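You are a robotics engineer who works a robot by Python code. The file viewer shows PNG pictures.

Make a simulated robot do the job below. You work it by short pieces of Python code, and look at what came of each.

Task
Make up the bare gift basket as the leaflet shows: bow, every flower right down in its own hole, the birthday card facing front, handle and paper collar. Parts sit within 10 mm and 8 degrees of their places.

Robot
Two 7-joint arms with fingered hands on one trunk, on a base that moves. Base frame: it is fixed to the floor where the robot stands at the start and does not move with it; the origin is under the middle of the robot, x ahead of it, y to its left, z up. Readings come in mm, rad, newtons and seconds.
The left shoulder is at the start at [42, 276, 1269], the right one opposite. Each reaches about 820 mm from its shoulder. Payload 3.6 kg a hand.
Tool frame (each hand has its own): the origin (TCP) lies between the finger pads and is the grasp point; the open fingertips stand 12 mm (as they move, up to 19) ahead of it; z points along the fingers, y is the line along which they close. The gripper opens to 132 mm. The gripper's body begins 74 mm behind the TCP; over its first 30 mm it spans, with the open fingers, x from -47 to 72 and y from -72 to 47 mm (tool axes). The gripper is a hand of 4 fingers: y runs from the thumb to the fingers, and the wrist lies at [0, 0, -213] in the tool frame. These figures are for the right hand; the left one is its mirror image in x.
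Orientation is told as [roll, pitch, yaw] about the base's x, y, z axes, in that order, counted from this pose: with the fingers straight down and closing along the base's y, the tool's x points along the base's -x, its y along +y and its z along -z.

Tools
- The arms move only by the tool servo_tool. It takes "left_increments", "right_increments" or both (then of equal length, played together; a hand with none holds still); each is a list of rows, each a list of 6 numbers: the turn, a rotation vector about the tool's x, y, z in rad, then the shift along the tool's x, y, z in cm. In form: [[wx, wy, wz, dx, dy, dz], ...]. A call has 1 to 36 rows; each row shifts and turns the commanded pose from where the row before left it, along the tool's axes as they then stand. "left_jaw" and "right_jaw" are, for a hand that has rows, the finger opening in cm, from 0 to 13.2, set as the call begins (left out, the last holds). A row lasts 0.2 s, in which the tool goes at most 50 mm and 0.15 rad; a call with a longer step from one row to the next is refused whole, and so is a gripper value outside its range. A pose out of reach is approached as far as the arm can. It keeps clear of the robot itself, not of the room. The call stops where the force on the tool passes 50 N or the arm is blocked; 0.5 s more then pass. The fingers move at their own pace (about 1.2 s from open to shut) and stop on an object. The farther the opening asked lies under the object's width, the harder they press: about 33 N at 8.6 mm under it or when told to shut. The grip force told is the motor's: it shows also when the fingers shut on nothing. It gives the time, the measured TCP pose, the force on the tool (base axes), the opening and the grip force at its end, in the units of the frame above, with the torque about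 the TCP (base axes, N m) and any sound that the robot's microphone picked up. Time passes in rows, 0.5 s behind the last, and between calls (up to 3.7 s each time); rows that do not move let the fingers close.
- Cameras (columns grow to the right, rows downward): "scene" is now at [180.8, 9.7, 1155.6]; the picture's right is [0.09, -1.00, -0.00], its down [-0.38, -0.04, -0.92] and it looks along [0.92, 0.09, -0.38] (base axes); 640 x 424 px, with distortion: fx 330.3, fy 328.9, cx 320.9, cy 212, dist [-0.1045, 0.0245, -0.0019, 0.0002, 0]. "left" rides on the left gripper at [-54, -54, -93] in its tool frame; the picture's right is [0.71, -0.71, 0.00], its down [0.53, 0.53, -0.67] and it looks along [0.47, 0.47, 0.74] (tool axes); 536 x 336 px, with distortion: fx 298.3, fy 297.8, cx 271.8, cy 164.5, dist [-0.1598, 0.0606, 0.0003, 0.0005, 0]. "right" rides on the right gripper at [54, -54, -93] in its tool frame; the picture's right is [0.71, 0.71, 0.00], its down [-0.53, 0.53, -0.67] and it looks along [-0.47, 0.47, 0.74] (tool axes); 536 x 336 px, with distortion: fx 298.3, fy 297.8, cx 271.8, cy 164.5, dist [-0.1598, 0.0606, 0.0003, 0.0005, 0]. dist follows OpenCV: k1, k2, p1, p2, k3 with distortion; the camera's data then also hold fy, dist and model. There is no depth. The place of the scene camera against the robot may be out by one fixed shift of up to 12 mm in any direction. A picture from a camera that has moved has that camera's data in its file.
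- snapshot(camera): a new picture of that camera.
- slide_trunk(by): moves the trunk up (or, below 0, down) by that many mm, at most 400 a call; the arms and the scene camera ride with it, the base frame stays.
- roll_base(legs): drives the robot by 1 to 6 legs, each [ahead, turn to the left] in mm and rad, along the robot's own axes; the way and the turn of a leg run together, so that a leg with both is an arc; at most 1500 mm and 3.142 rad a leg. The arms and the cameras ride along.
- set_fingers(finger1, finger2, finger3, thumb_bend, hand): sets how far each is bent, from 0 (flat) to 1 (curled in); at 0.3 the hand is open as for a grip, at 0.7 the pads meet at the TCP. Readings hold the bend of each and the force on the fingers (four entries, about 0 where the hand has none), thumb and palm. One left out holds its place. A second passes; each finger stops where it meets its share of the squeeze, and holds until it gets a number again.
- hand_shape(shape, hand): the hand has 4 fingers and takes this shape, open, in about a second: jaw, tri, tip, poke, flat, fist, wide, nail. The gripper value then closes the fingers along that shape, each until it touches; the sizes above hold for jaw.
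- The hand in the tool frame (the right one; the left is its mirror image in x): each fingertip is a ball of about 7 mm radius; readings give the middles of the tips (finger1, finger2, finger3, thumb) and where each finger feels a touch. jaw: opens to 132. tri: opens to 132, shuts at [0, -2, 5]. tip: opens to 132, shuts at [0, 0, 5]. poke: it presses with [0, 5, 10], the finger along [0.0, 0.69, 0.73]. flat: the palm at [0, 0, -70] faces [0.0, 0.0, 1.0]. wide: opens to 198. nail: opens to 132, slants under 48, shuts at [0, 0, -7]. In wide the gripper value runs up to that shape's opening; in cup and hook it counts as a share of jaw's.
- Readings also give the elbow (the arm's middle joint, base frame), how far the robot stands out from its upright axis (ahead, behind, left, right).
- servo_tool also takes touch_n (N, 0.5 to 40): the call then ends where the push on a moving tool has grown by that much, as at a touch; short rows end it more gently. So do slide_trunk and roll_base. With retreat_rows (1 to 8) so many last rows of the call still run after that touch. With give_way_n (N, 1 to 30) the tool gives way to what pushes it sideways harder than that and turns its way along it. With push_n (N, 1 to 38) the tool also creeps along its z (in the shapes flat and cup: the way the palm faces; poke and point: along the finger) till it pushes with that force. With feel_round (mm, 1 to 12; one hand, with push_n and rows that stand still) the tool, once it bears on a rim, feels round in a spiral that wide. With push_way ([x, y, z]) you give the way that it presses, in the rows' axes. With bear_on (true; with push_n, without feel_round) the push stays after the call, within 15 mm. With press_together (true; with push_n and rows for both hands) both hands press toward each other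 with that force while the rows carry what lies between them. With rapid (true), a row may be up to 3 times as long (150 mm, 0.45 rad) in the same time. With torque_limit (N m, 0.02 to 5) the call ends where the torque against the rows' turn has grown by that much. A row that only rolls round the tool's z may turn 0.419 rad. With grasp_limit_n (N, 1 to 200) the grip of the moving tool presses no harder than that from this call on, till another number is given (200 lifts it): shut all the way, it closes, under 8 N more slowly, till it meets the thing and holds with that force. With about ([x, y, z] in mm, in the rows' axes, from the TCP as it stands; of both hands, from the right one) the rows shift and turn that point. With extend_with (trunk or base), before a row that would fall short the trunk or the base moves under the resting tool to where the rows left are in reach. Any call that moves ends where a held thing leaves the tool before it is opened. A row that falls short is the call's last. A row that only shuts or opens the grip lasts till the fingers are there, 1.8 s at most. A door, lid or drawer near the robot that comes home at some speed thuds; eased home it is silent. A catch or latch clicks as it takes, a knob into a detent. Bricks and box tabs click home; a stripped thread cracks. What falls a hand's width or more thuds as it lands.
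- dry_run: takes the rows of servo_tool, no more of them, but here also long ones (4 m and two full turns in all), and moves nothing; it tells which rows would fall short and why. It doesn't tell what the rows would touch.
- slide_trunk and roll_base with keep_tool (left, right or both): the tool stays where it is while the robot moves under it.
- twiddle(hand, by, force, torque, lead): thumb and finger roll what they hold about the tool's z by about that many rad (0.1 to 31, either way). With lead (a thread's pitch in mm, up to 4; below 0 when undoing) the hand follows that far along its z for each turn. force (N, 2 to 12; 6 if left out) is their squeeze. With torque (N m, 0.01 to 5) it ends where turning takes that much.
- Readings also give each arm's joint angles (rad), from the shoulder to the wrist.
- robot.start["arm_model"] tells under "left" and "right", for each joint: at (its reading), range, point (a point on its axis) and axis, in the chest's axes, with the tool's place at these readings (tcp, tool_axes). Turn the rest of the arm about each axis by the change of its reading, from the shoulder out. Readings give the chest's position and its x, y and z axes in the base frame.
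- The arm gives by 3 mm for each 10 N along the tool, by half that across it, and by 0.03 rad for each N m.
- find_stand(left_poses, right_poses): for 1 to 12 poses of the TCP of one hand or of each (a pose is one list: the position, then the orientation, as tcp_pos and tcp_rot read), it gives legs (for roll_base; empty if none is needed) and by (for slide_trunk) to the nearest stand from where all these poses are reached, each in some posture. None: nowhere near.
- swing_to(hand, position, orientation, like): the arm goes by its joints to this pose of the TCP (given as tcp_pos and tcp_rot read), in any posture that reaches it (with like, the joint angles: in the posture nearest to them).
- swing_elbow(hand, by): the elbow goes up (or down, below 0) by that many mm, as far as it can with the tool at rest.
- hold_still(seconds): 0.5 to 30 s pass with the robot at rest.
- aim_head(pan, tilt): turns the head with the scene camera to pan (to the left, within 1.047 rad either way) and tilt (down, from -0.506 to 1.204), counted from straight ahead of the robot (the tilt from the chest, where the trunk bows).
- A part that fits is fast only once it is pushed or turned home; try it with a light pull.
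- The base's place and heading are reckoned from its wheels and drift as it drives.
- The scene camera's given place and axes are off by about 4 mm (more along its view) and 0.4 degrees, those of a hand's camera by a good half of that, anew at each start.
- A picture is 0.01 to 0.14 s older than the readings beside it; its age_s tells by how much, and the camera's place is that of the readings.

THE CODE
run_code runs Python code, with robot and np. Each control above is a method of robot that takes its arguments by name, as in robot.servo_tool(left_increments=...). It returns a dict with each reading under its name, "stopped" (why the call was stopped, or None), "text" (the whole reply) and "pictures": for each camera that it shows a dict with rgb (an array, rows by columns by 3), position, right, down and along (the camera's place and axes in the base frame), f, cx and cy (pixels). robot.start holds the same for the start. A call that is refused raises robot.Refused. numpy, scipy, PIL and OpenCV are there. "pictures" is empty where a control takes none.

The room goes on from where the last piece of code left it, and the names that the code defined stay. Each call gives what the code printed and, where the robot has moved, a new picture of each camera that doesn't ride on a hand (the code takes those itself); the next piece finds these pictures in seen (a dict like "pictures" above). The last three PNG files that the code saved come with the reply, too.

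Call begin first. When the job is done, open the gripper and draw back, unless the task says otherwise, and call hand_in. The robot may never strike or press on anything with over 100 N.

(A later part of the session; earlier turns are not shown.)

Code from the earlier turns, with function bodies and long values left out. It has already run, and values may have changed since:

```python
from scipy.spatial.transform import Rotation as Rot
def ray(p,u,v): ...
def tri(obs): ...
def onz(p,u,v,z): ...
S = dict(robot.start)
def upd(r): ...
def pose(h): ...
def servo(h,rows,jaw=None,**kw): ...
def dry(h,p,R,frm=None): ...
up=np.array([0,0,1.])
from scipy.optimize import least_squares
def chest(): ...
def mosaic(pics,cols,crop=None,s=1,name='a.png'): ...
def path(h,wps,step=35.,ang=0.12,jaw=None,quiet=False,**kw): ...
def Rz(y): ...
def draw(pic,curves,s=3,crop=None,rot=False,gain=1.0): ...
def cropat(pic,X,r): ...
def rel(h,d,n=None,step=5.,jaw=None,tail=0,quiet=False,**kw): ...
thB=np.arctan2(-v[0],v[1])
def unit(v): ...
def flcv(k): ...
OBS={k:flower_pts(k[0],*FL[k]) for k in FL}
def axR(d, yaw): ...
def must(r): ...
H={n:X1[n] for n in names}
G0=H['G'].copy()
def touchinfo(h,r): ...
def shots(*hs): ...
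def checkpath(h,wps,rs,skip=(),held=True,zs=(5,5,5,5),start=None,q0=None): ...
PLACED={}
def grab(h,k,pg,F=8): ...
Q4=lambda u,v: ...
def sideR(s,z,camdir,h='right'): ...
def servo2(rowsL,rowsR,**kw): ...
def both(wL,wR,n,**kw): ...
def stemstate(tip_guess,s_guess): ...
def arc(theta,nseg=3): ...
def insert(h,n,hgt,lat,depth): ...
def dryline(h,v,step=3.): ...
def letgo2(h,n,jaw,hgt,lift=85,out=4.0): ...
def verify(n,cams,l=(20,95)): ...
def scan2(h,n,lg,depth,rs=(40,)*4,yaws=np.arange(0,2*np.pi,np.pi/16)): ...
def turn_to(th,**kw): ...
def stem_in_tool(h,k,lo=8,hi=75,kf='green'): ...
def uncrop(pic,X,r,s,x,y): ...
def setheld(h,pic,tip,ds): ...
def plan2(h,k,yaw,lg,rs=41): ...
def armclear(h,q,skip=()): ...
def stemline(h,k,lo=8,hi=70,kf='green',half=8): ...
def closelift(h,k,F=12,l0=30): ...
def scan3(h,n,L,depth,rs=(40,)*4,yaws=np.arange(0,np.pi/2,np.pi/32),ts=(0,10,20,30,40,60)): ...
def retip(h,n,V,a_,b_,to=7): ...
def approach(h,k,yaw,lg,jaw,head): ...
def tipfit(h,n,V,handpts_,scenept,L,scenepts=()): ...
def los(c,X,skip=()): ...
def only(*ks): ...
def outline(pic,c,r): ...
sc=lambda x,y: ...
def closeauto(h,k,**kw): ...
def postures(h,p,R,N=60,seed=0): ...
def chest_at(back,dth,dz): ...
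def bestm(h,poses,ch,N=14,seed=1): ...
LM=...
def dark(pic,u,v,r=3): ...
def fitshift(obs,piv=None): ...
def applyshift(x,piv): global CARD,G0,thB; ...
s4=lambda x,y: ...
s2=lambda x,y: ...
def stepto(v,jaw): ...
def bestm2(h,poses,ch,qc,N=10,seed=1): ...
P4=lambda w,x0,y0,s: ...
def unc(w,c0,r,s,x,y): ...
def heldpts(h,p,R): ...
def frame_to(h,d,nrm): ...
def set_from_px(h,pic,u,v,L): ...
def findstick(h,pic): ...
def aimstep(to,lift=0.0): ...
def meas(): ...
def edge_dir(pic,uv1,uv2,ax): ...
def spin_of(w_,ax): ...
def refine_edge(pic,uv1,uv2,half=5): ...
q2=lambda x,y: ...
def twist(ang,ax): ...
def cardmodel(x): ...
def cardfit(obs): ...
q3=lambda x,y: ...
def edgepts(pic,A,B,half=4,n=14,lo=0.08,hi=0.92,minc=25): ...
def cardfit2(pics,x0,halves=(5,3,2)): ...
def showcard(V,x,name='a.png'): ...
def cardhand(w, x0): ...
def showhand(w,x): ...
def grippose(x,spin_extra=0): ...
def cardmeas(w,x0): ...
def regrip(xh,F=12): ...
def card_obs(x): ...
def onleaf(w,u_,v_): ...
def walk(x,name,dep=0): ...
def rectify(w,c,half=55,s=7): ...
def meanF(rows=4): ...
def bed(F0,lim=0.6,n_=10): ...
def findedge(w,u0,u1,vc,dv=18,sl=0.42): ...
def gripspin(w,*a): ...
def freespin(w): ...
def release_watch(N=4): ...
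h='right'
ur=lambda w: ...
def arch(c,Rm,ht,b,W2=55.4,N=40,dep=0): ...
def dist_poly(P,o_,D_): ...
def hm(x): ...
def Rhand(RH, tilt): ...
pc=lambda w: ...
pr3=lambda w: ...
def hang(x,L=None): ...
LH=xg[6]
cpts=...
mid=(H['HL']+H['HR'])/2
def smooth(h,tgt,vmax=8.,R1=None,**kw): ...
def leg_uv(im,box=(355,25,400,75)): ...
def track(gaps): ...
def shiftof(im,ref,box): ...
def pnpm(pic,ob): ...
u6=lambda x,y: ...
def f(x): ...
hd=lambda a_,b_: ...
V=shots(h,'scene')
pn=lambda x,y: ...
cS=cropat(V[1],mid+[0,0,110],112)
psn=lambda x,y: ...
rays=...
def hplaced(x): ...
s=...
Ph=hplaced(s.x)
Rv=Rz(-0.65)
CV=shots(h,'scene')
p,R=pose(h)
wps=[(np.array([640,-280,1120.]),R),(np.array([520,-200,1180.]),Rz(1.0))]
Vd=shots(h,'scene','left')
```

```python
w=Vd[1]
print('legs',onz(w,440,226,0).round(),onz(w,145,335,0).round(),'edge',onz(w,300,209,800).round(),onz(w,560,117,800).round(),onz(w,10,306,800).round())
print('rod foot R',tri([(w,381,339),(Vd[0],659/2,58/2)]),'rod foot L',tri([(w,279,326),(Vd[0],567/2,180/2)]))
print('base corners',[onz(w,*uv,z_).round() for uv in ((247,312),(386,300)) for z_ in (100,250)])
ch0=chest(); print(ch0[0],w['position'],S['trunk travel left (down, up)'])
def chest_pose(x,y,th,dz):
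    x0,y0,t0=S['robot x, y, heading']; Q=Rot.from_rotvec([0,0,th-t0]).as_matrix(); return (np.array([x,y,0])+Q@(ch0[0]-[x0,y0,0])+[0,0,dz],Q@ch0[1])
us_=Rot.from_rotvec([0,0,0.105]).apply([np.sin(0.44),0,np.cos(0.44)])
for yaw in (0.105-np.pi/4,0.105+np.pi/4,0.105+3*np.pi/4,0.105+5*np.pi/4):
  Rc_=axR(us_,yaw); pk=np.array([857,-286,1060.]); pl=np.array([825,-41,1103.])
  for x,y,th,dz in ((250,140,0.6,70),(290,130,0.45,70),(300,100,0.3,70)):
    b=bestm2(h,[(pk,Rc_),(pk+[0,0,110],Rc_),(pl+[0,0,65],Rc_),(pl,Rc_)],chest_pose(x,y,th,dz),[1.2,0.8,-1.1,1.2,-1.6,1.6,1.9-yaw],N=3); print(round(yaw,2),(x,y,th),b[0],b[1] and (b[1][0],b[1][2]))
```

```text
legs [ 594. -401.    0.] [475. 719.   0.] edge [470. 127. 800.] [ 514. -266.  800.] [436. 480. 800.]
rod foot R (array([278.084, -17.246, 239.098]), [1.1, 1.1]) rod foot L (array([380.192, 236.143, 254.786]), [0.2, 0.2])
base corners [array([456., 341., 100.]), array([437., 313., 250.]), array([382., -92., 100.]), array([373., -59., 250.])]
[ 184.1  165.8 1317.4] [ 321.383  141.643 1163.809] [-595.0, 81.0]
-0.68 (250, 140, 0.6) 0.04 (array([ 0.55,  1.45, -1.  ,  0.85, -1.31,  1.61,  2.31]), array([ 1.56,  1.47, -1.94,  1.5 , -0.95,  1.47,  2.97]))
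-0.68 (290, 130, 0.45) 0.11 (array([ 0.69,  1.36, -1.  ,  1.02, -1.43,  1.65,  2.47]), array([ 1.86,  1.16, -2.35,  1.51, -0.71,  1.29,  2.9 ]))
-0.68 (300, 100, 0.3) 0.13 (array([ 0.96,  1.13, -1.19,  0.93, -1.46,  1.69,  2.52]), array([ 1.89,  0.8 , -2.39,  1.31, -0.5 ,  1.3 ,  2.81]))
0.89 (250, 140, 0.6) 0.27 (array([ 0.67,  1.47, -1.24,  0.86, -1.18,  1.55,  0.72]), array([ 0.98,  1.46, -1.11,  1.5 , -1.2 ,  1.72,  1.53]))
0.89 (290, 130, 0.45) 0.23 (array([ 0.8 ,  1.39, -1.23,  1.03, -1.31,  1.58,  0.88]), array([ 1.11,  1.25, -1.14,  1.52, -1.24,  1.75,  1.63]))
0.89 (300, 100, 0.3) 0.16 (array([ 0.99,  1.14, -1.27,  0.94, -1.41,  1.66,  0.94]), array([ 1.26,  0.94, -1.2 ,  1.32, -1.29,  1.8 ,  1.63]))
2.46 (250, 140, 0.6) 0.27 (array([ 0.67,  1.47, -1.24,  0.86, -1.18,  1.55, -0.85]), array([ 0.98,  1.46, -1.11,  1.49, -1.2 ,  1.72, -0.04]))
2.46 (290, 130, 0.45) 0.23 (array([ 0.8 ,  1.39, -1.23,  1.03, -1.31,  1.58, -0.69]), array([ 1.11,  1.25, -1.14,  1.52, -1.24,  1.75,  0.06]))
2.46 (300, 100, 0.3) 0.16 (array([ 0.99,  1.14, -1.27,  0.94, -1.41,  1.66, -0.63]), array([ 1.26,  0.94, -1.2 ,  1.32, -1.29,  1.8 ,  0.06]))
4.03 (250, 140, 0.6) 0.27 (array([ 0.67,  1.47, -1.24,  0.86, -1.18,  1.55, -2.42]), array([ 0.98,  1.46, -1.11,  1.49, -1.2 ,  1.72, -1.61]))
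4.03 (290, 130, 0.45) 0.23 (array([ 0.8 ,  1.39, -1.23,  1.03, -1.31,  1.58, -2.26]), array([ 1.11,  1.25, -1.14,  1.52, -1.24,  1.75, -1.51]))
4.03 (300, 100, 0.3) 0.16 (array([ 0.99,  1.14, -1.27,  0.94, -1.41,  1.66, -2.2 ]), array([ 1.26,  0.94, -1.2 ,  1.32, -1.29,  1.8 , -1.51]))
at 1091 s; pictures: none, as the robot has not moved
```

```python
r=upd(robot.slide_trunk(by=70)); print(r['stopped'],S['chest position'])
r=upd(robot.roll_base(legs=[[68,0]])); print(S['robot x, y, heading'],r['stopped'])
turn_to(0.58)
upd(robot.aim_head(pan=-1.04,tilt=0.65))
p,R=pose(h); wps=[(np.array([760,-40,1240.]),Rz(2.4)),(np.array([800,-130,1190.]),Rz(4.03))]
checkpath(h,wps,(73,)*4); r=dry(h,[w[0] for w in wps],[w[1] for w in wps]); assert 'every row' in r['text']
must(path(h,wps,step=22,ang=0.13))
CV2=shots(h,'scene'); cv_=[(H[x],(255,255,0)) for x in H]+[(v,(0,255,255)) for v in LM.values()]+[(v[0],(255,0,0)) for v in cpts.values()]
mosaic([draw(CV2[0],cv_,2,None,gain=1.3,rot=True)],1,None,1,'a.png'); mosaic([draw(CV2[1],cv_,3,(150,60,600,400),gain=1.3)],1,None,1,'b.png')
```

```text
None [184.1, 165.6, 1387.9]
[252.8, 155.7, -0.161] None
base [265.0, 128.1, 0.574] None R [760.3, 83.0, 1250.3] L [448.7, 516.5, 1298.9]
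   [ 760.  -40. 1240.] (104.0, 'pH') ikerr 0.0 jm 0.28 q [ 0.84  1.73 -0.73  2.2  -1.36  1.51  0.48] wrist [ 760.  -40. 1453.]
   [ 800. -130. 1190.] (69.1, 'pH') ikerr 0.0 jm 0.32 q [ 0.61  1.94 -0.85  2.06 -1.35  1.22 -1.52] wrist [ 800. -130. 1403.]
every row is in reach
right fingertips at the last pose, as now bent (base frame): [[845.0, -72.0, 1185.0], [856.0, -175.0, 1185.0], [753.0, -186.0, 1185.0], [743.0, -83.0, 1185.0]]
right at [ 798.9 -128.7 1191.2] err [-1.1  1.3  1.2] angerr 0.4 F [0.7, -0.2, 0.9] w 131.5 stop None q [ 0.58  1.94 -0.81  2.06 -1.34  1.23 -1.52]
Traceback (most recent call last):
  File "code211", line 9, in <module>
    mosaic([draw(CV2[0],cv_,2,None,gain=1.3,rot=True)],1,None,1,'a.png'); mosaic([draw(CV2[1],cv_,3,(150,60,600,400),gain=1.3)],1,None,1,'b.png')
            ~~~~^^^^^^^^^^^^^^^^^^^^^^^^^^^^^^^^^^^^^
  File "code32", line 18, in draw
    if len(uv)==1: cv2.drawMarker(im,tuple(map(int,uv[0].round())),col,cv2.MARKER_CROSS,12,1)
                   ~~~~~~~~~~~~~~^^^^^^^^^^^^^^^^^^^^^^^^^^^^^^^^^^^^^^^^^^^^^^^^^^^^^^^^^^^^
cv2.error: OpenCV(4.12.0) :-1: error: (-5:Bad argument) in function 'drawMarker'
> Overload resolution failed:
>  - Can't parse 'position'. Sequence item with index 1 has a wrong type
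>  - Can't parse 'position'. Sequence item with index 1 has a wrong type
at 1104 s; pictures: scene
```

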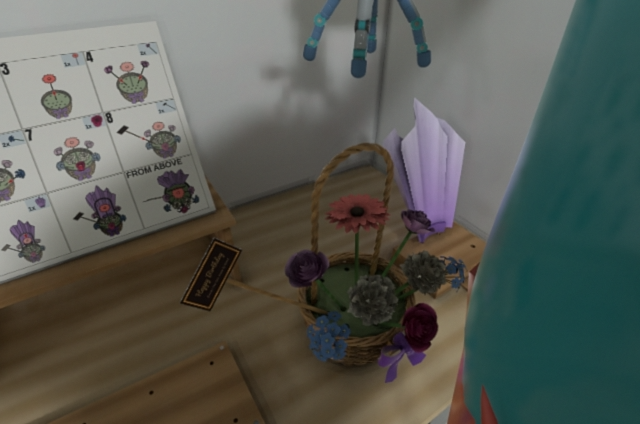

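```python
def vis(w,cv_): return [(X,c) for X,c in cv_ if np.all(unit(np.atleast_2d(X)[0]-w['position'])@w['along']>0.55)]
mosaic([draw(CV2[0],vis(CV2[0],cv_),2,None,gain=1.3,rot=True)],1,None,1,'a.png'); mosaic([draw(CV2[1],vis(CV2[1],cv_),4,(130,180,480,424),gain=1.6)],1,None,1,'b.png')
```

```text
at 1104 s; pictures: a.png, b.png
```

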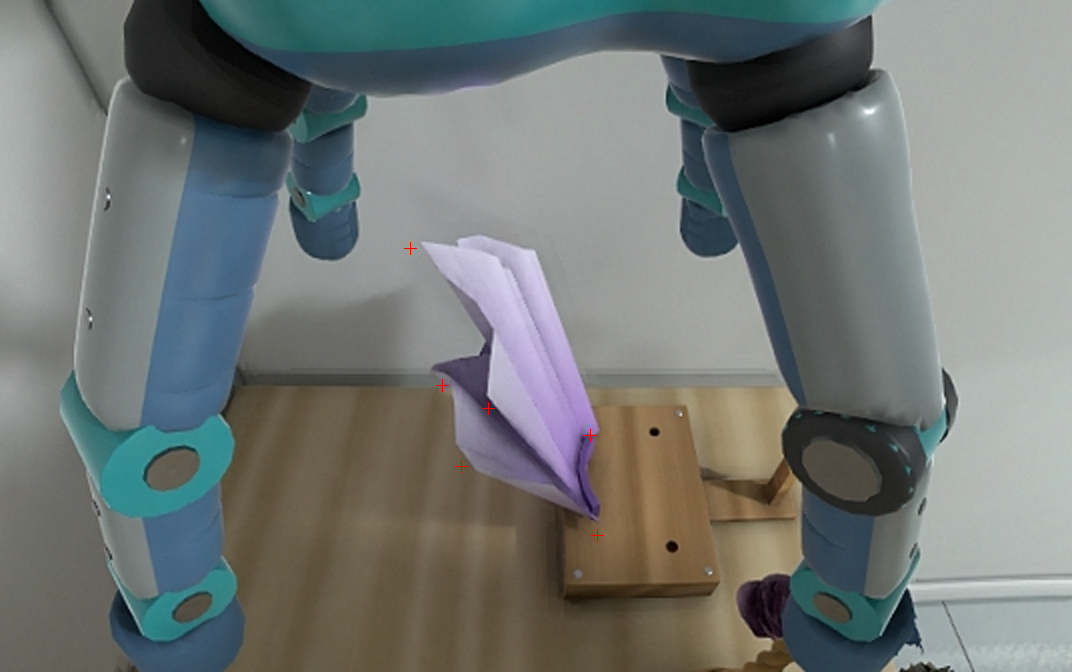

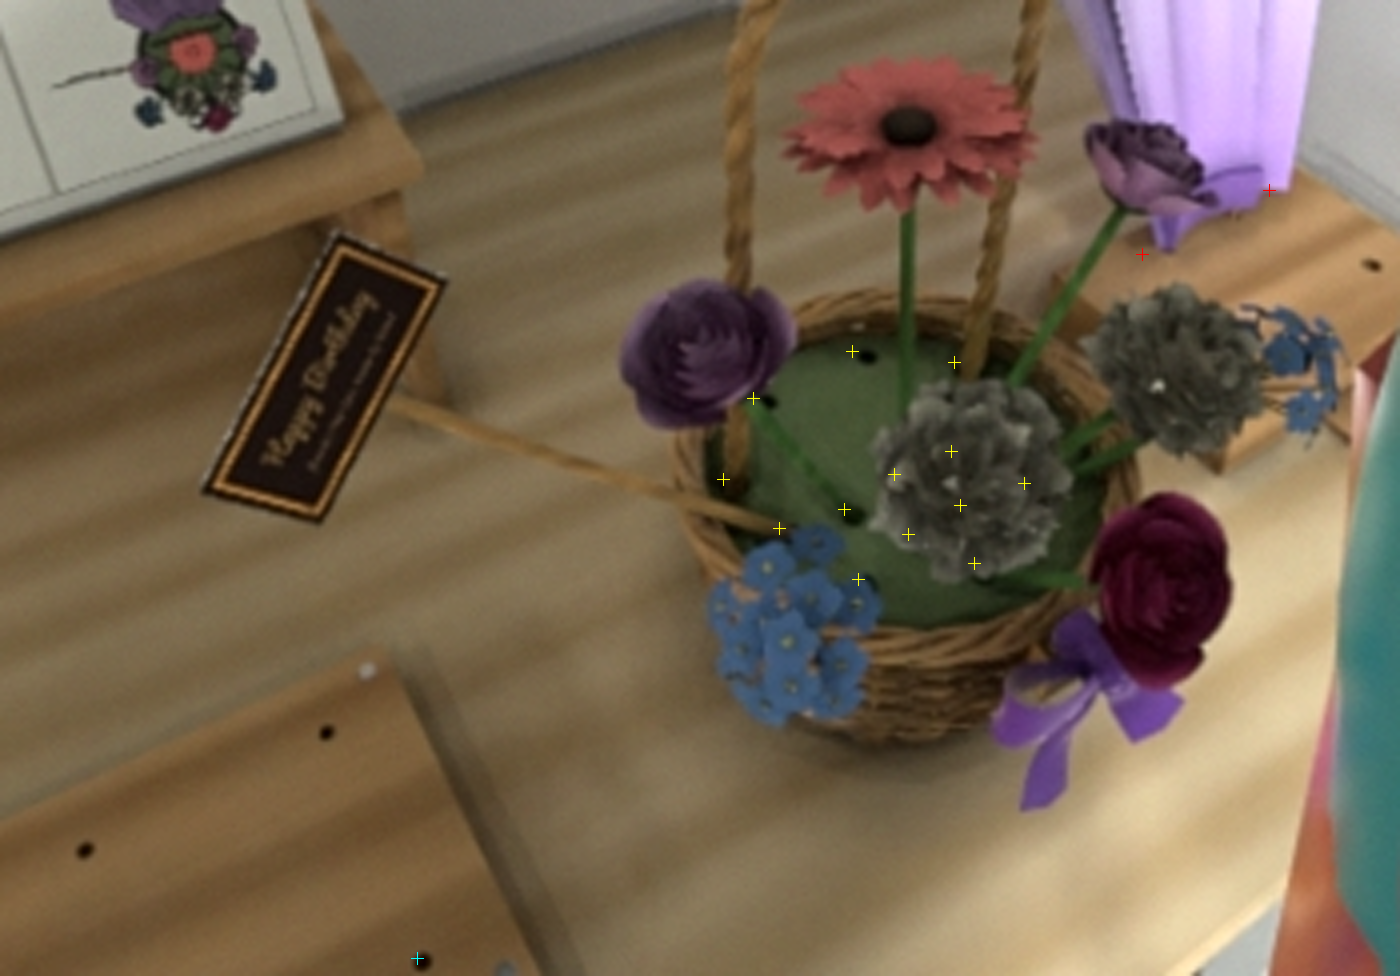

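```python
u3=lambda x,y:(449-((x+.5)/3-.5),299-((y+.5)/3-.5))
LM['hL']=onz(CV[0],*dark(CV[0],*u3(388,812),6),836.2); LM['hR']=onz(CV[0],*dark(CV[0],*u3(713,819),6),836.2); print(LM['hL'],LM['hR'],np.linalg.norm(LM['hL']-LM['hR']))
s4=lambda x,y:(130+(x+.5)/4-.5,180+(y+.5)/4-.5); u2=lambda x,y:(535-((x+.5)/2-.5),335-((y+.5)/2-.5)); w=CV2[1]
obs=[(w,H['OL'],dark(w,*s4(769,402),2),0.4),(w,H['OR'],dark(w,*s4(868,357),3),0.3),(w,LM['sM'],dark(w,*s4(422,961),3),0.5),(w,H['PL'],dark(w,*s4(853,517),2),0.6),(w,LM['hR'],dark(w,*s4(1372,265),3),0.5)]
obs+=[(CV2[0],LM['hL'],dark(CV2[0],*u2(671,547),4),0.6),(CV2[0],LM['hR'],dark(CV2[0],*u2(654,432),4),0.6)]
x,piv=fitshift(obs); applyshift(x,piv); front=np.array([-np.cos(thB),-np.sin(thB),0]); back=-front; print(G0,thB,H['OL'],H['OR'])
p,R=pose(h)
wps=[(np.array([840,-230,1190.]),Rz(2.9)),(np.array([865,-290,1165.]),axR(unit([0.3,0.03,0.95]),2.46))]
checkpath(h,wps,(73,)*4); r=dry(h,[w[0] for w in wps],[w[1] for w in wps]); assert 'every row' in r['text']
must(path(h,wps,step=18,ang=0.12)); CV3=shots(h,'scene'); print(S['right_elbow'])
wps=[(np.array([820,-290,1165.]),Rz(1.0)),(np.array([780,-295,1120.]),Rz(-0.65))]
checkpath(h,wps,(73,)*4); r=dry(h,[w[0] for w in wps],[w[1] for w in wps]); assert 'every row' in r['text']
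must(path(h,wps,step=18,ang=0.13)); CV4=shots(h,'scene'); print(S['right_elbow'])
mosaic([draw(CV3[0],[],2,None,gain=1.2,rot=True)],1,None,1,'a.png'); mosaic([draw(CV4[0],[],2,None,gain=1.1,rot=True)],1,None,1,'b.png'); mosaic([draw(CV2[1],[],6,(370,85,490,250),gain=1.1)],1,None,1,'c.png')
```

```text
[ 695.738 -246.434  836.2  ] [ 707.312 -355.956  836.2  ] 110.13152053589101
shift [-3.6 -3.3 -0.8] turn -0.0053 res [-1.9  0.5 -2.1 -1.   3.3  0.2  1.8 -1.4 -0.3  0.  -1.9  0.1 -1.4  0.3 -1.1 -0.9]
[670.639 -60.604 878.653] 0.09729291927463543 [728.714 -30.664 878.763] [733.315 -78.785 878.594]
   [ 840. -230. 1190.] (75.4, 'pH') ikerr 0.0 jm 0.47 q [ 0.49  2.04 -0.93  1.79 -1.17  1.12 -0.82] wrist [ 840. -230. 1403.]
   [ 865. -290. 1165.] (55.2, 'collar') ikerr 0.0 jm 0.4 q [ 0.56  1.72 -0.9   1.23 -1.24  1.6  -0.65] wrist [ 929. -284. 1368.]
every row is in reach
right fingertips at the last pose, as now bent (base frame): [[918.0, -337.0, 1144.0], [820.0, -347.0, 1174.0], [810.0, -244.0, 1175.0], [908.0, -234.0, 1144.0]]
right at [ 865.5 -290.8 1164.2] err [ 0.5 -0.8 -0.8] angerr 0.32 F [-0.6, 0.2, -0.7] w 131.5 stop None q [ 0.54  1.73 -0.88  1.24 -1.24  1.6  -0.65]
[649.5, -325.6, 1441.8]
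   [ 820. -290. 1165.] (44.7, 'collar') ikerr 0.0 jm 0.42 q [ 0.3   2.14 -1.    1.76 -1.    0.91  0.84] wrist [ 820. -290. 1378.]
   [ 780. -295. 1120.] (11.9, 'collar') ikerr 0.0 jm 0.38 q [ 0.02  2.19 -0.95  1.88 -0.95  0.65  2.46] wrist [ 780. -295. 1333.]
every row is in reach
right fingertips at the last pose, as now bent (base frame): [[722.0, -250.0, 1115.0], [825.0, -236.0, 1115.0], [839.0, -339.0, 1115.0], [736.0, -353.0, 1115.0]]
right at [ 778.3 -295.4 1120. ] err [-1.7 -0.4  0. ] angerr 0.14 F [-0.1, -0.3, -0.3] w 131.5 stop None q [ 0.11  2.18 -1.02  1.89 -0.98  0.67  2.48]
[586.4, -320.5, 1549.5]
at 1114 s; pictures: scene, a.png, b.png, c.png
```

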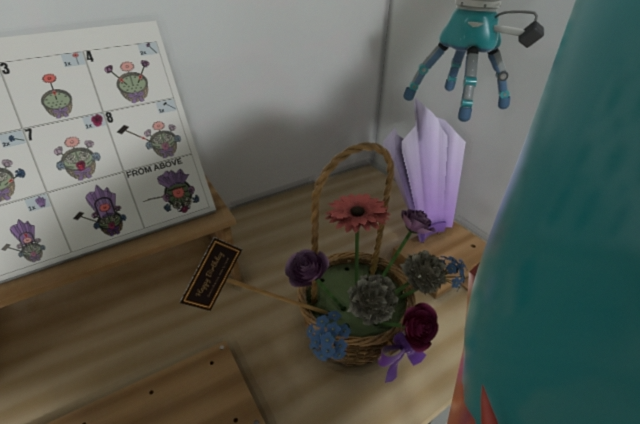

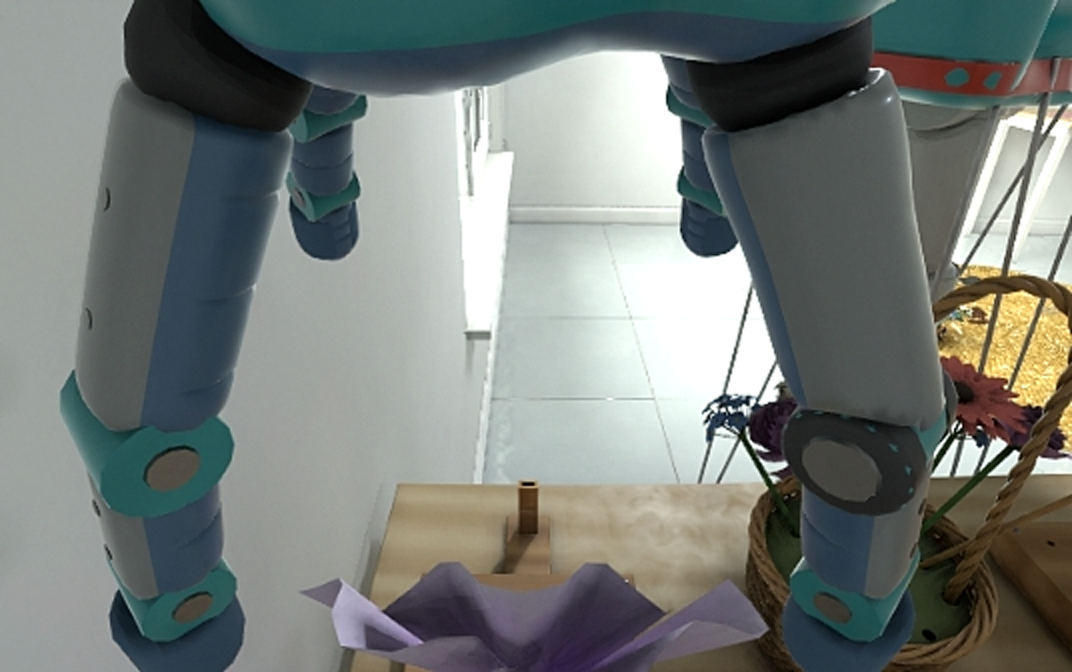

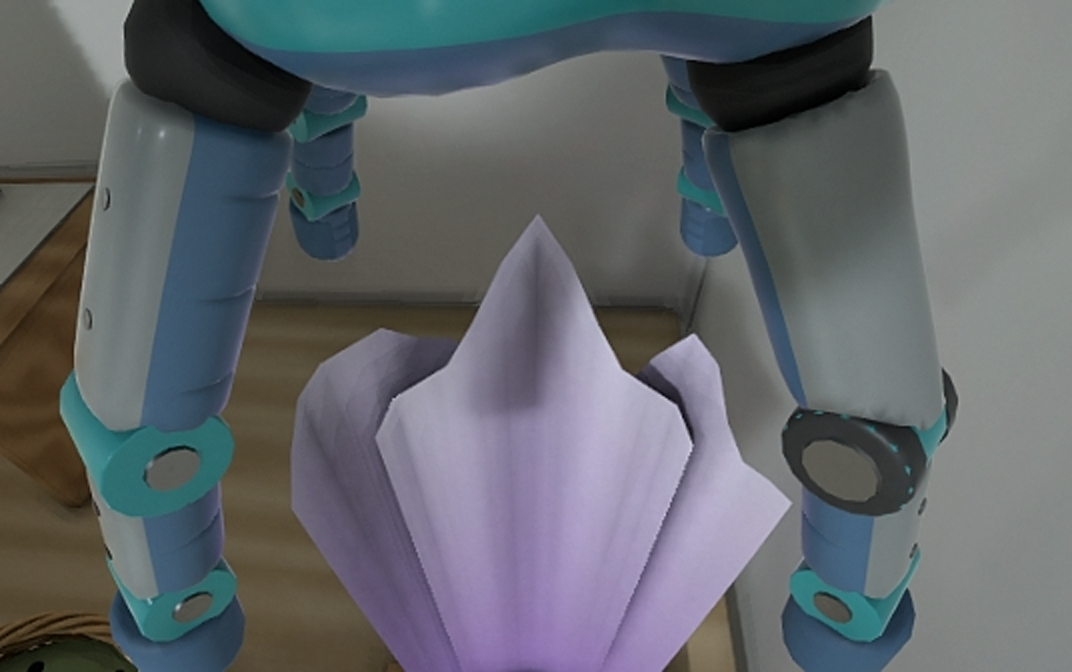

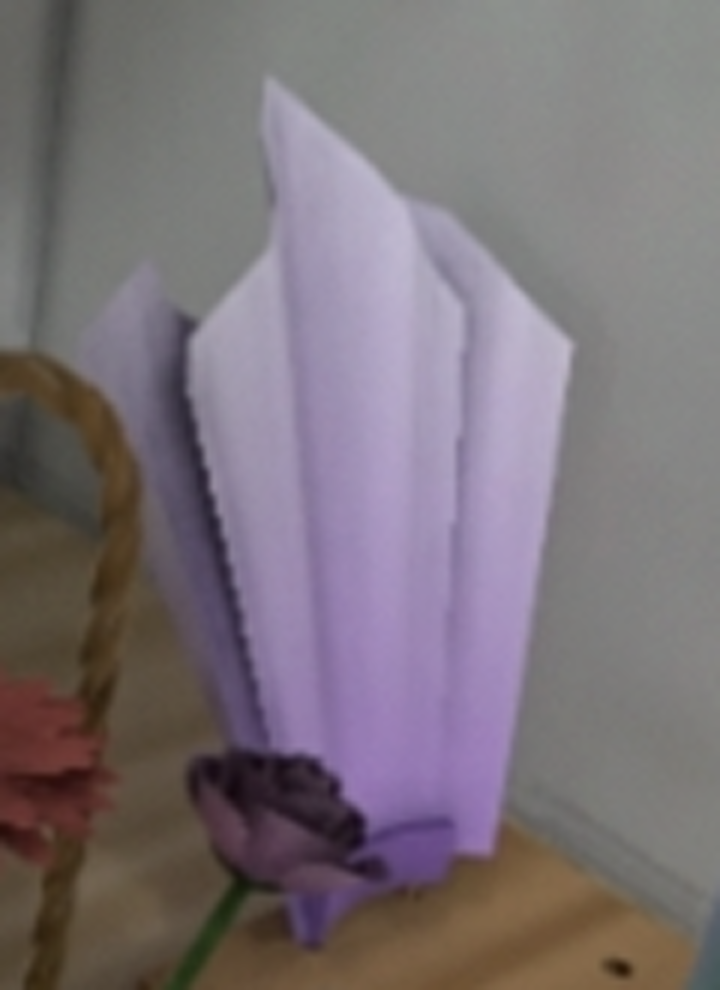

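```python
f4=ur(CV4[0]); f2=ur(CV2[0]); f3=ur(CV3[0]); s6=P4(CV2[1],370,85,6)
CP={}
for k_,ob in {'peak':[f4(538,214),f2(422,242),s6(267,73)],'ridgeL':[f4(448,367),f2(492,330),s6(274,245),f3(600,564)],'ridgeR':[f4(620,368),f2(497,257),s6(410,200),f3(452,563)],
  'shL':[f4(392,399),s6(195,330)],'shR':[f4(678,406),s6(462,300)],'tipL':[f4(384,328),f2(432,370),s6(147,262)],'tipR':[f4(694,334),f2(470,236)],'cornR':[f4(791,503),s6(572,345),f3(303,592)],'cornL':[f4(292,505),f2(478,470)],
  'baseR':[s6(497,855),f2(597,432)],'baseL':[s6(312,950),f2(599,520)]}.items():
    CP[k_],e=tri(ob); print(k_,CP[k_].round(1),e)
# old-frame front view of the band, moved to the new frame
Tsh=lambda X: piv+Rot.from_rotvec([0,0,x[3]]).apply(np.array(X,float)-piv)+[x[0],x[1],0]
c5=cropat(CV[1],np.array([800,-290,950.]),85); s5=P4(CV[1],c5[0],c5[1],5); fo=lambda a_,b_:(CV[0],*u3(a_,b_))
for k_,ob in {'bandTR':[fo(644,622),s5(545,612)],'bandBR':[fo(643,655),s5(548,655)],'bandTL':[fo(465,618),s5(447,655)],'bandBL':[fo(467,652),s5(446,697)],'bR':[fo(684,659),s5(580,635)]}.items():
    X_,e=tri(ob); CP[k_]=Tsh(X_); print(k_,CP[k_].round(1),e)
```

```text
peak [ 868.4 -289.1 1094.1] [0.5, 0.7, 0.6]
ridgeL [ 828.1 -264.6 1057.9] [1.4, 1.2, 0.4, 1.9]
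ridgeR [ 833.2 -320.8 1060.2] [1.5, 0.6, 1.7, 2.2]
shL [ 827.3 -239.2 1036.1] [0.6, 0.6]
shR [ 835.8 -350.  1027.2] [6.5, 6.5]
tipL [ 851.9 -235.2 1051.1] [3.9, 5.3, 2.7]
tipR [ 855.9 -349.  1053.6] [1.3, 1.3]
cornR [ 817.2 -395.6 1005.6] [0.8, 0.5, 0.5]
cornL [ 813.1 -202.9 1002.9] [19.2, 19.2]
baseR [ 755.5 -347.7  848.6] [2.3, 2.3]
baseL [ 752.1 -265.   842.4] [0.4, 0.4]
bandTR [ 759.7 -329.6  866.3] [1.3, 1.3]
bandBR [ 758.  -331.1  844.9] [1.6, 1.6]
bandTL [ 750.4 -268.2  874.2] [2.0, 2.0]
bandBL [ 748.4 -267.5  855. ] [3.3, 3.3]
bR [ 754.5 -345.7  851.1] [1.1, 1.1]
at 1114 s; pictures: none, as the robot has not moved
```

```python
hs=np.arctan2(*(lambda v:(v[0],-v[1]))(LM['hR']-LM['hL'])); print('stand heading',hs)
bs=np.array([np.cos(hs),np.sin(hs),0]); ls=np.array([-np.sin(hs),np.cos(hs),0])
uC=unit(bs*np.sin(np.radians(21.5))+up*np.cos(np.radians(21.5)))
def Rcol(u,l): z=-u; x_=-l; return np.c_[x_,np.cross(z,x_),z]
Rg=Rcol(uC,ls); print(Rg,Rg@[54,-54,-93])
pg=CP['peak']-uC*25; print(pg)
p,R=pose(h); wps=[(np.array([815,-290,1165.]),Rz(0.6)),(pg+uC*70,Rg)]
checkpath(h,wps,(73,)*4); r=dry(h,[w[0] for w in wps]+[pg-uC*20],[w[1] for w in wps]+[Rg]); assert 'every row' in r['text']
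must(path(h,wps,step=18,ang=0.12,jaw=8))
upd(robot.hand_shape(shape='tip',hand=h)); servo(h,[[0]*6]*5,5.5); print(S[h+'_fingertips'],S['right_elbow'])
must(rel(h,pg+uC*22-pose(h)[0],step=5,touch_n=1.5))
V=shots(h,'scene'); p,R=pose(h); cv_=[(v,(255,0,0)) for v in CP.values()]+[(np.array([p+R@[0,0,5],p+R@[0,0,260]]),(0,255,0))]
mosaic([np.hstack([draw(V[0],vis(V[0],cv_),2,(80,0,460,336),gain=1.2,rot=True),draw(V[1],cv_,4,cropat(V[1],pg-uC*60,84),gain=1.2)])],1,None,1,'a.png')
```

```text
stand heading 0.0999480614665575
[[ 0.1   -0.926 -0.365]
 [-0.995 -0.093 -0.037]
 [-0.     0.367 -0.93 ]] [ 89.295 -45.316  66.738]
[ 859.258 -290.033 1070.805]
   [ 815. -290. 1165.] (15.5, 'collar') ikerr 0.0 jm 0.39 q [ 0.33  2.16 -1.03  1.78 -1.01  0.9   1.25] wrist [ 815. -290. 1378.]
   [ 885. -287. 1136.] (39.2, 'collar') ikerr 0.0 jm 0.3 q [ 0.65  1.54 -0.92  1.   -1.35  1.71  0.07] wrist [ 962. -280. 1334.]
every row is in reach
right fingertips at the last pose, as now bent (base frame): [[859.0, -363.0, 1048.0], [784.0, -297.0, 1074.0], [845.0, -217.0, 1047.0], [920.0, -283.0, 1021.0]]
right at [ 886.1 -284.9 1135.1] err [ 1.3  2.6 -0.8] angerr 0.35 F [-0.6, 0.6, -0.1] w 80.2 stop None q [ 0.63  1.54 -0.88  1.   -1.37  1.72  0.07]
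[[94.8, 0.0, -7.9], [-0.4, 34.3, 5.0], [-95.7, 0.2, -10.3], [-0.2, -33.4, 5.6]] [680.3, -299.4, 1395.4]
right moved [-16.3  -6.2 -42.4] at [ 869.4 -291.4 1092.5] F [-1.7, 0.0, 0.3] ff [0.0, 0.0, 0.1, 0.1, 0.0, 0.0] w 55.8 g 0.0 stop None
at 1125 s; pictures: scene, a.png
```

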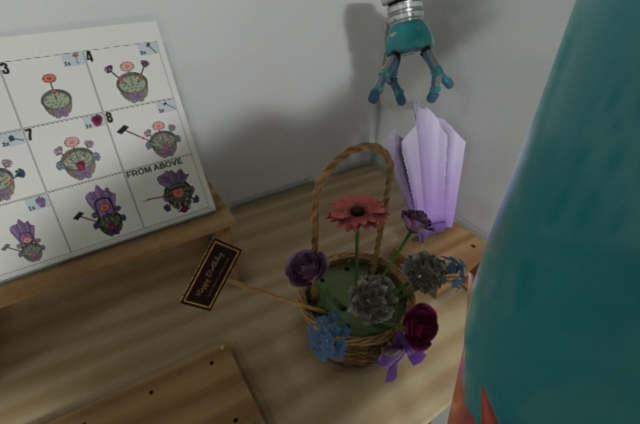

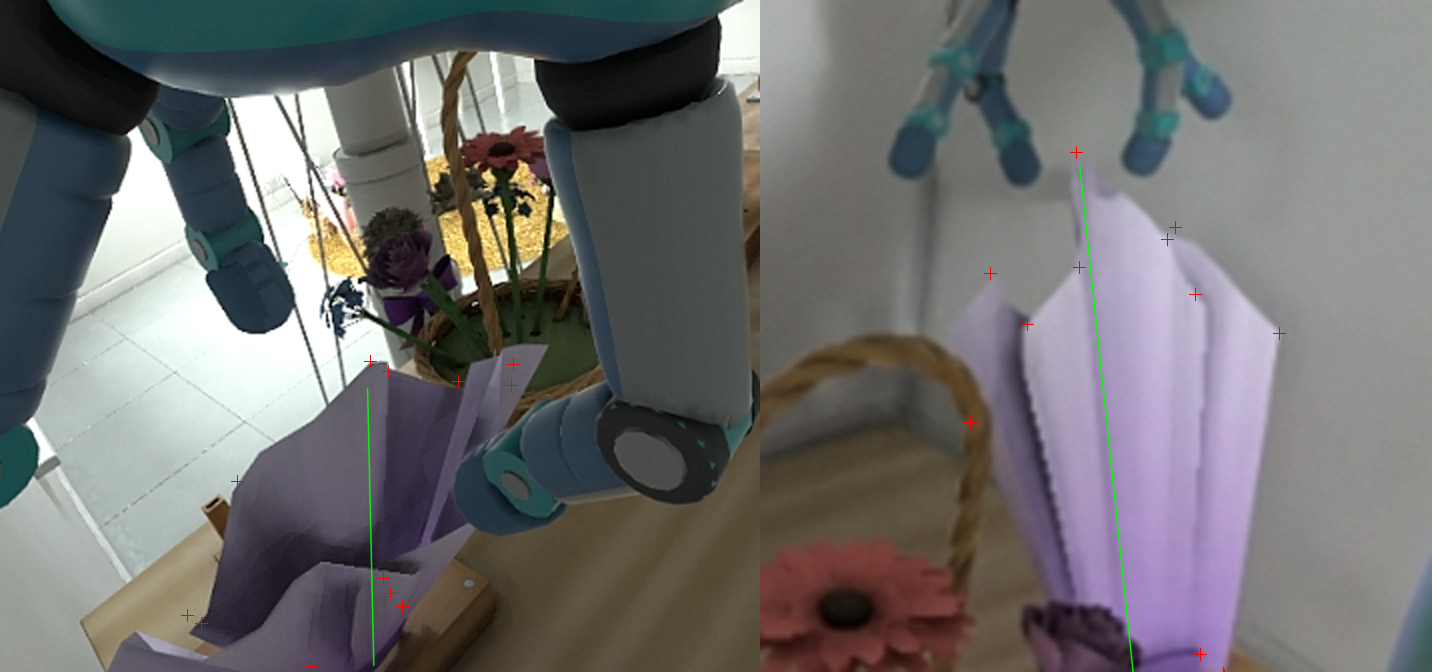

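```python
p,R=pose(h); pg=CP['peak']-uC*27
r=rel(h,pg-p,step=3,touch_n=1.5); print(touchinfo(h,r))
for j in (4.0,2.5,1.2,0.0):
    r=servo(h,[[0]*6]*5,j,grasp_limit_n=4); print(j,np.array(S[h+'_fingertips'])[[1,3]].tolist(),S[h+'_finger forces'],touchinfo(h,r),S[h+'_mean force'])
V=shots(h,'scene'); p,R=pose(h); cv_=[(CP[k_],(255,0,0)) for k_ in ('peak','ridgeL','ridgeR')]
mosaic([np.hstack([draw(V[0],vis(V[0],cv_),2,(80,0,460,336),gain=1.2,rot=True),draw(V[1],cv_,4,cropat(V[1],pg-uC*60,84),gain=1.2)])],1,None,1,'a.png')
```

```text
right moved [-13.8   3.1 -25.4] at [ 855.7 -288.3 1067.4] F [0.0, 0.4, 0.0] ff [0.0, 0.0, 0.0, 0.0, 0.0, 0.1] w 55.8 g 0.0 stop None
[]
4.0 [[-0.3, 25.5, 5.5], [-0.3, -27.4, 5.4]] [0.0, 0.0, 0.1, 0.1, 0.1, 0.0] [] [-0.14, -0.27, 0.2]
2.5 [[0.2, 19.2, 4.7], [-0.3, -16.6, 4.2]] [0.0, 2.9, 0.0, 0.1, 0.1, 0.0] ['right_touch: [-, [-0.1, 14.1, 4.2], -, -]'] [-1.9, 0.05, 0.19]
1.2 [[0.2, 19.2, 4.7], [-0.3, -16.6, 4.2]] [0.0, 2.9, 0.1, 0.0, 0.1, 0.0] ['right_touch: [-, [-0.4, 13.5, 4.1], -, -]'] [-2.81, -0.11, 0.27]
0.0 [[0.2, 19.2, 4.7], [-0.3, -16.6, 4.2]] [0.1, 2.9, 0.0, 0.0, 0.0, 0.0] ['right_touch: [-, [0.2, 14.1, 3.4], -, -]'] [-2.86, -0.15, 0.41]
at 1146 s; pictures: scene, a.png
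```

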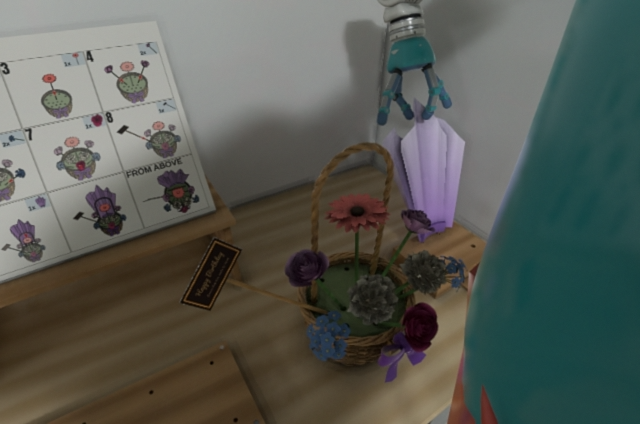

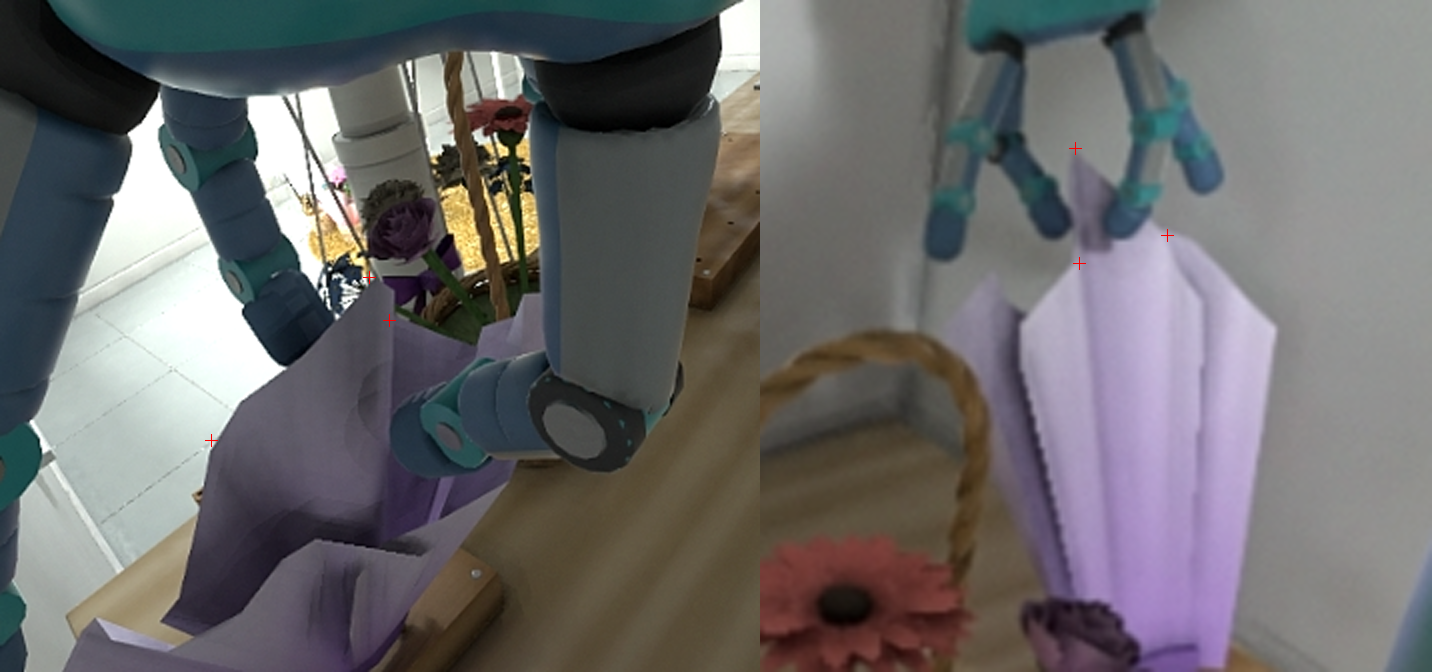

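```python
servo(h,[[0]*6]*4,4.5); p,R=pose(h)
rel(h,R@np.array([0,11,0]),step=2.5,touch_n=1.5)
for j in (2.5,0.0):
    r=servo(h,[[0]*6]*6,j,grasp_limit_n=4); print(j,np.array(S[h+'_fingertips'])[[1,3]].tolist(),S[h+'_finger forces'],touchinfo(h,r),S[h+'_mean force'],S[h+'_width'])
V=shots(h,'scene'); p,R=pose(h); cv_=[(CP[k_],(255,0,0)) for k_ in ('peak','ridgeL','ridgeR')]
mosaic([np.hstack([draw(V[0],vis(V[0],cv_),2,(80,0,460,336),gain=1.2,rot=True),draw(V[1],cv_,4,cropat(V[1],pg-uC*60,84),gain=1.2)])],1,None,1,'a.png')
```

```text
right moved [-9.5 -1.4  4.3] at [ 847.8 -290.7 1072.8] F [0.0, -0.1, 0.0] ff [0.1, 0.0, 0.1, 0.0, 0.0, 0.0] w 45.4 g 0.0 stop None
2.5 [[0.1, 19.0, 4.9], [-0.9, -18.4, 4.4]] [0.0, 0.0, 0.1, 0.1, 0.0, 0.0] [] [0.07, 0.05, 0.17] 25.5
0.0 [[-0.5, 14.2, 6.3], [0.1, -13.4, 6.2]] [0.0, 4.7, 0.0, 0.0, 4.8, 0.1] ['right_touch: [-, [0.0, 8.8, 6.0], -, [0.2, -9.5, 6.0]]'] [0.18, -0.01, 0.29] 11.8
at 1155 s; pictures: scene, a.png
```

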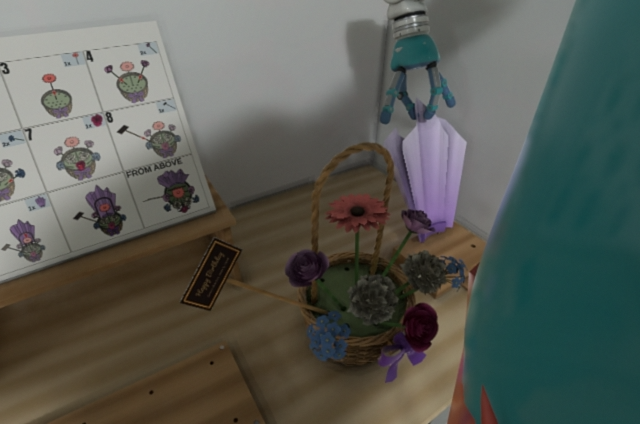

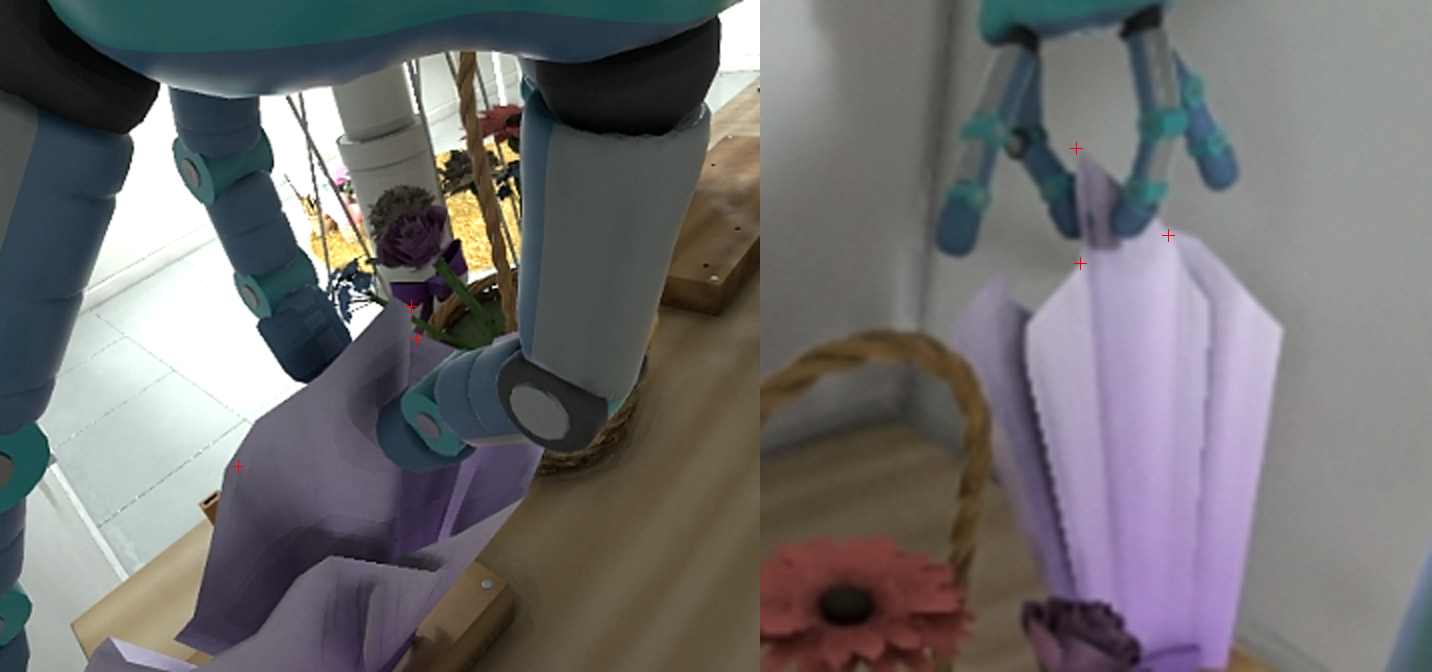

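```python
servo(h,[[0]*6]*4,3.2); p,R=pose(h)
r=rel(h,R@np.array([0,-0.5,9]),step=2,touch_n=1.5); print(touchinfo(h,r))
r=servo(h,[[0]*6]*6,0.0,grasp_limit_n=5); print(np.array(S[h+'_fingertips']).tolist(),S[h+'_finger forces'],touchinfo(h,r),S[h+'_mean force'],S[h+'_width'])
ff=S[h+'_finger forces']
if min(ff[1],ff[4])>2 and np.linalg.norm(S[h+'_mean force'])<1.5:
    r=servo(h,[[0]*6]*6,0.0,grasp_limit_n=22); print(np.array(S[h+'_fingertips']).tolist(),S[h+'_finger forces'],touchinfo(h,r),S[h+'_mean force'],S[h+'_width'])
V=shots(h,'scene'); p,R=pose(h); cv_=[(CP[k_],(255,0,0)) for k_ in ('peak','ridgeL','ridgeR')]
mosaic([np.hstack([draw(V[0],vis(V[0],cv_),2,(80,0,460,336),gain=1.2,rot=True),draw(V[1],cv_,4,cropat(V[1],pg-uC*100,84),gain=1.2)])],1,None,1,'a.png')
```

```text
right moved [-2.6  1.7 -9.7] at [ 845.  -289.  1063.2] F [-0.2, 0.4, 0.5] ff [0.0, 0.0, 0.0, 0.1, 0.1, 0.0] w 31.5 g 0.0 stop None
[]
[[84.6, -0.1, 0.3], [-0.3, 12.7, 4.6], [-85.7, 0.0, -0.2], [0.8, -12.9, 5.2]] [0.1, 5.1, 0.0, 0.1, 5.0, 0.1] ['right_touch: [-, [-0.2, 7.5, 5.1], -, [0.6, -8.8, 4.9]]'] [0.03, -0.17, 0.15] 12.9
[[80.1, 0.0, 1.4], [-0.1, 11.6, 5.4], [-81.1, 0.5, 0.7], [0.4, -12.1, 5.6]] [0.0, 20.3, 0.0, 0.0, 20.4, 0.0] ['right_touch: [-, [0.3, 8.7, 4.1], -, [-0.6, -8.4, 4.7]]'] [-0.01, 0.01, -0.07] 12.4
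at 1163 s; pictures: scene, a.png
```

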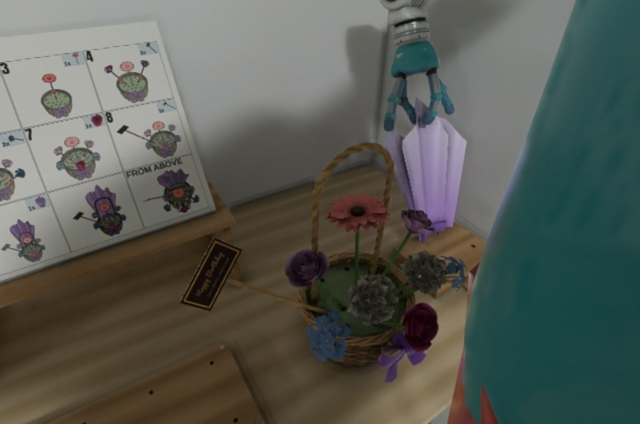

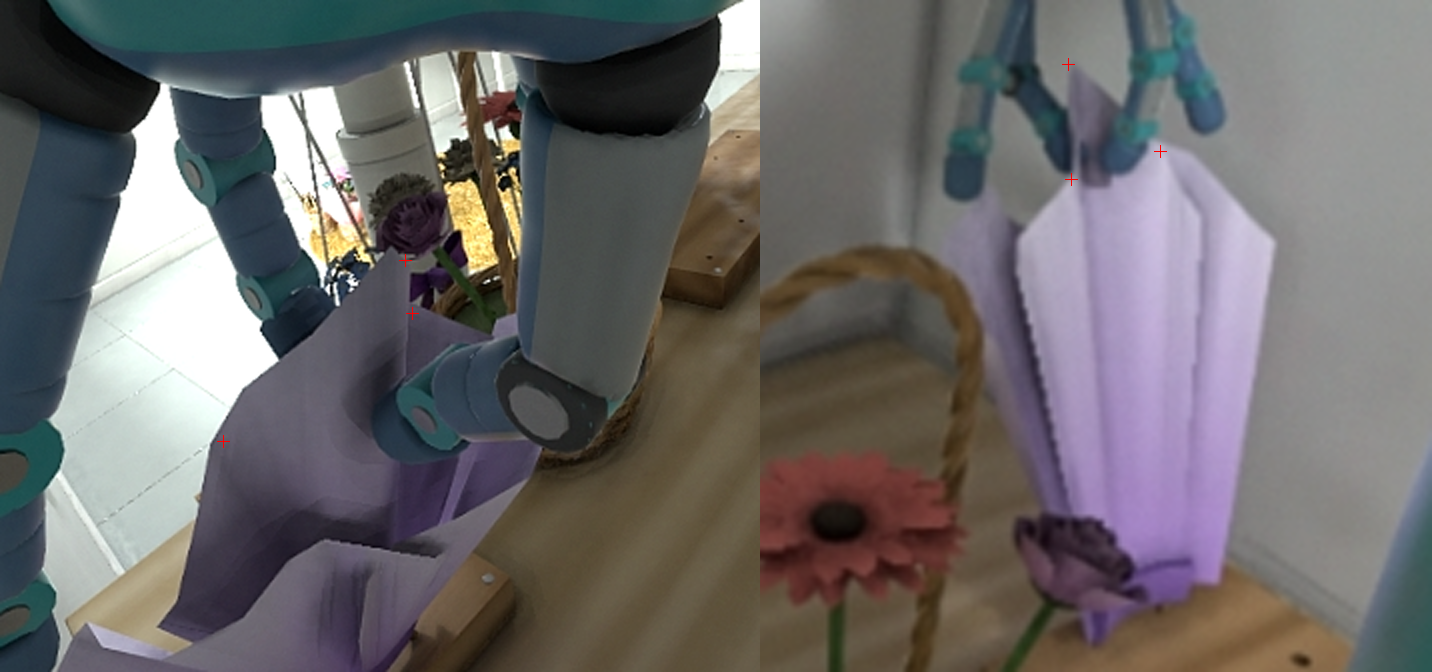

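```python
pS,RS=pose(h); refC=V[0]; VS0=V
dl=unit(up+bs*0.04)
must(rel(h,dl*12,step=1.5,touch_n=3)); must(rel(h,dl*36,step=3,touch_n=3,tail=2))
V=shots(h,'scene'); print(S[h+'_fingertips'],S[h+'_finger forces'],S[h+'_mean force'])
im=np.asarray(V[0]['rgb']); r0=np.asarray(refC['rgb'])
print('in-hand image shift',[shiftof(im,r0,b_) for b_ in ((255,190,275,215),(275,55,320,75),(355,12,385,35))])
mosaic([np.hstack([draw(V[0],[],2,(80,0,460,336),gain=1.2,rot=True),draw(V[1],[],8,cropat(V[1],np.array([762,-298,875.]),42),gain=1.4)])],1,None,1,'a.png')
```

```text
right moved [ 0.9 -2.5 11.6] at [ 846. -292. 1075.] F [0.6, -0.1, -0.2] ff [0.0, 20.4, 0.0, 0.0, 20.3, 0.0] w 12.4 g 22.0 stop None
right moved [ 2.3  2.2 36.3] at [ 848.3 -289.8 1111.3] F [-0.4, -0.7, -0.5] ff [0.0, 20.6, 0.1, 0.0, 20.7, 0.0] w 12.5 g 22.0 stop None
[[75.5, -0.4, 4.1], [-0.1, 11.6, 5.4], [-76.3, 0.0, 4.0], [0.2, -11.4, 4.0]] [0.0, 20.6, 0.0, 0.0, 20.6, 0.0] [0.03, -0.49, 0.29]
in-hand image shift [(np.float64(0.25), np.float64(-7.75)), (np.float64(0.75), np.float64(-0.25)), (np.float64(0.75), np.float64(0.5))]
at 1168 s; pictures: scene, a.png
```

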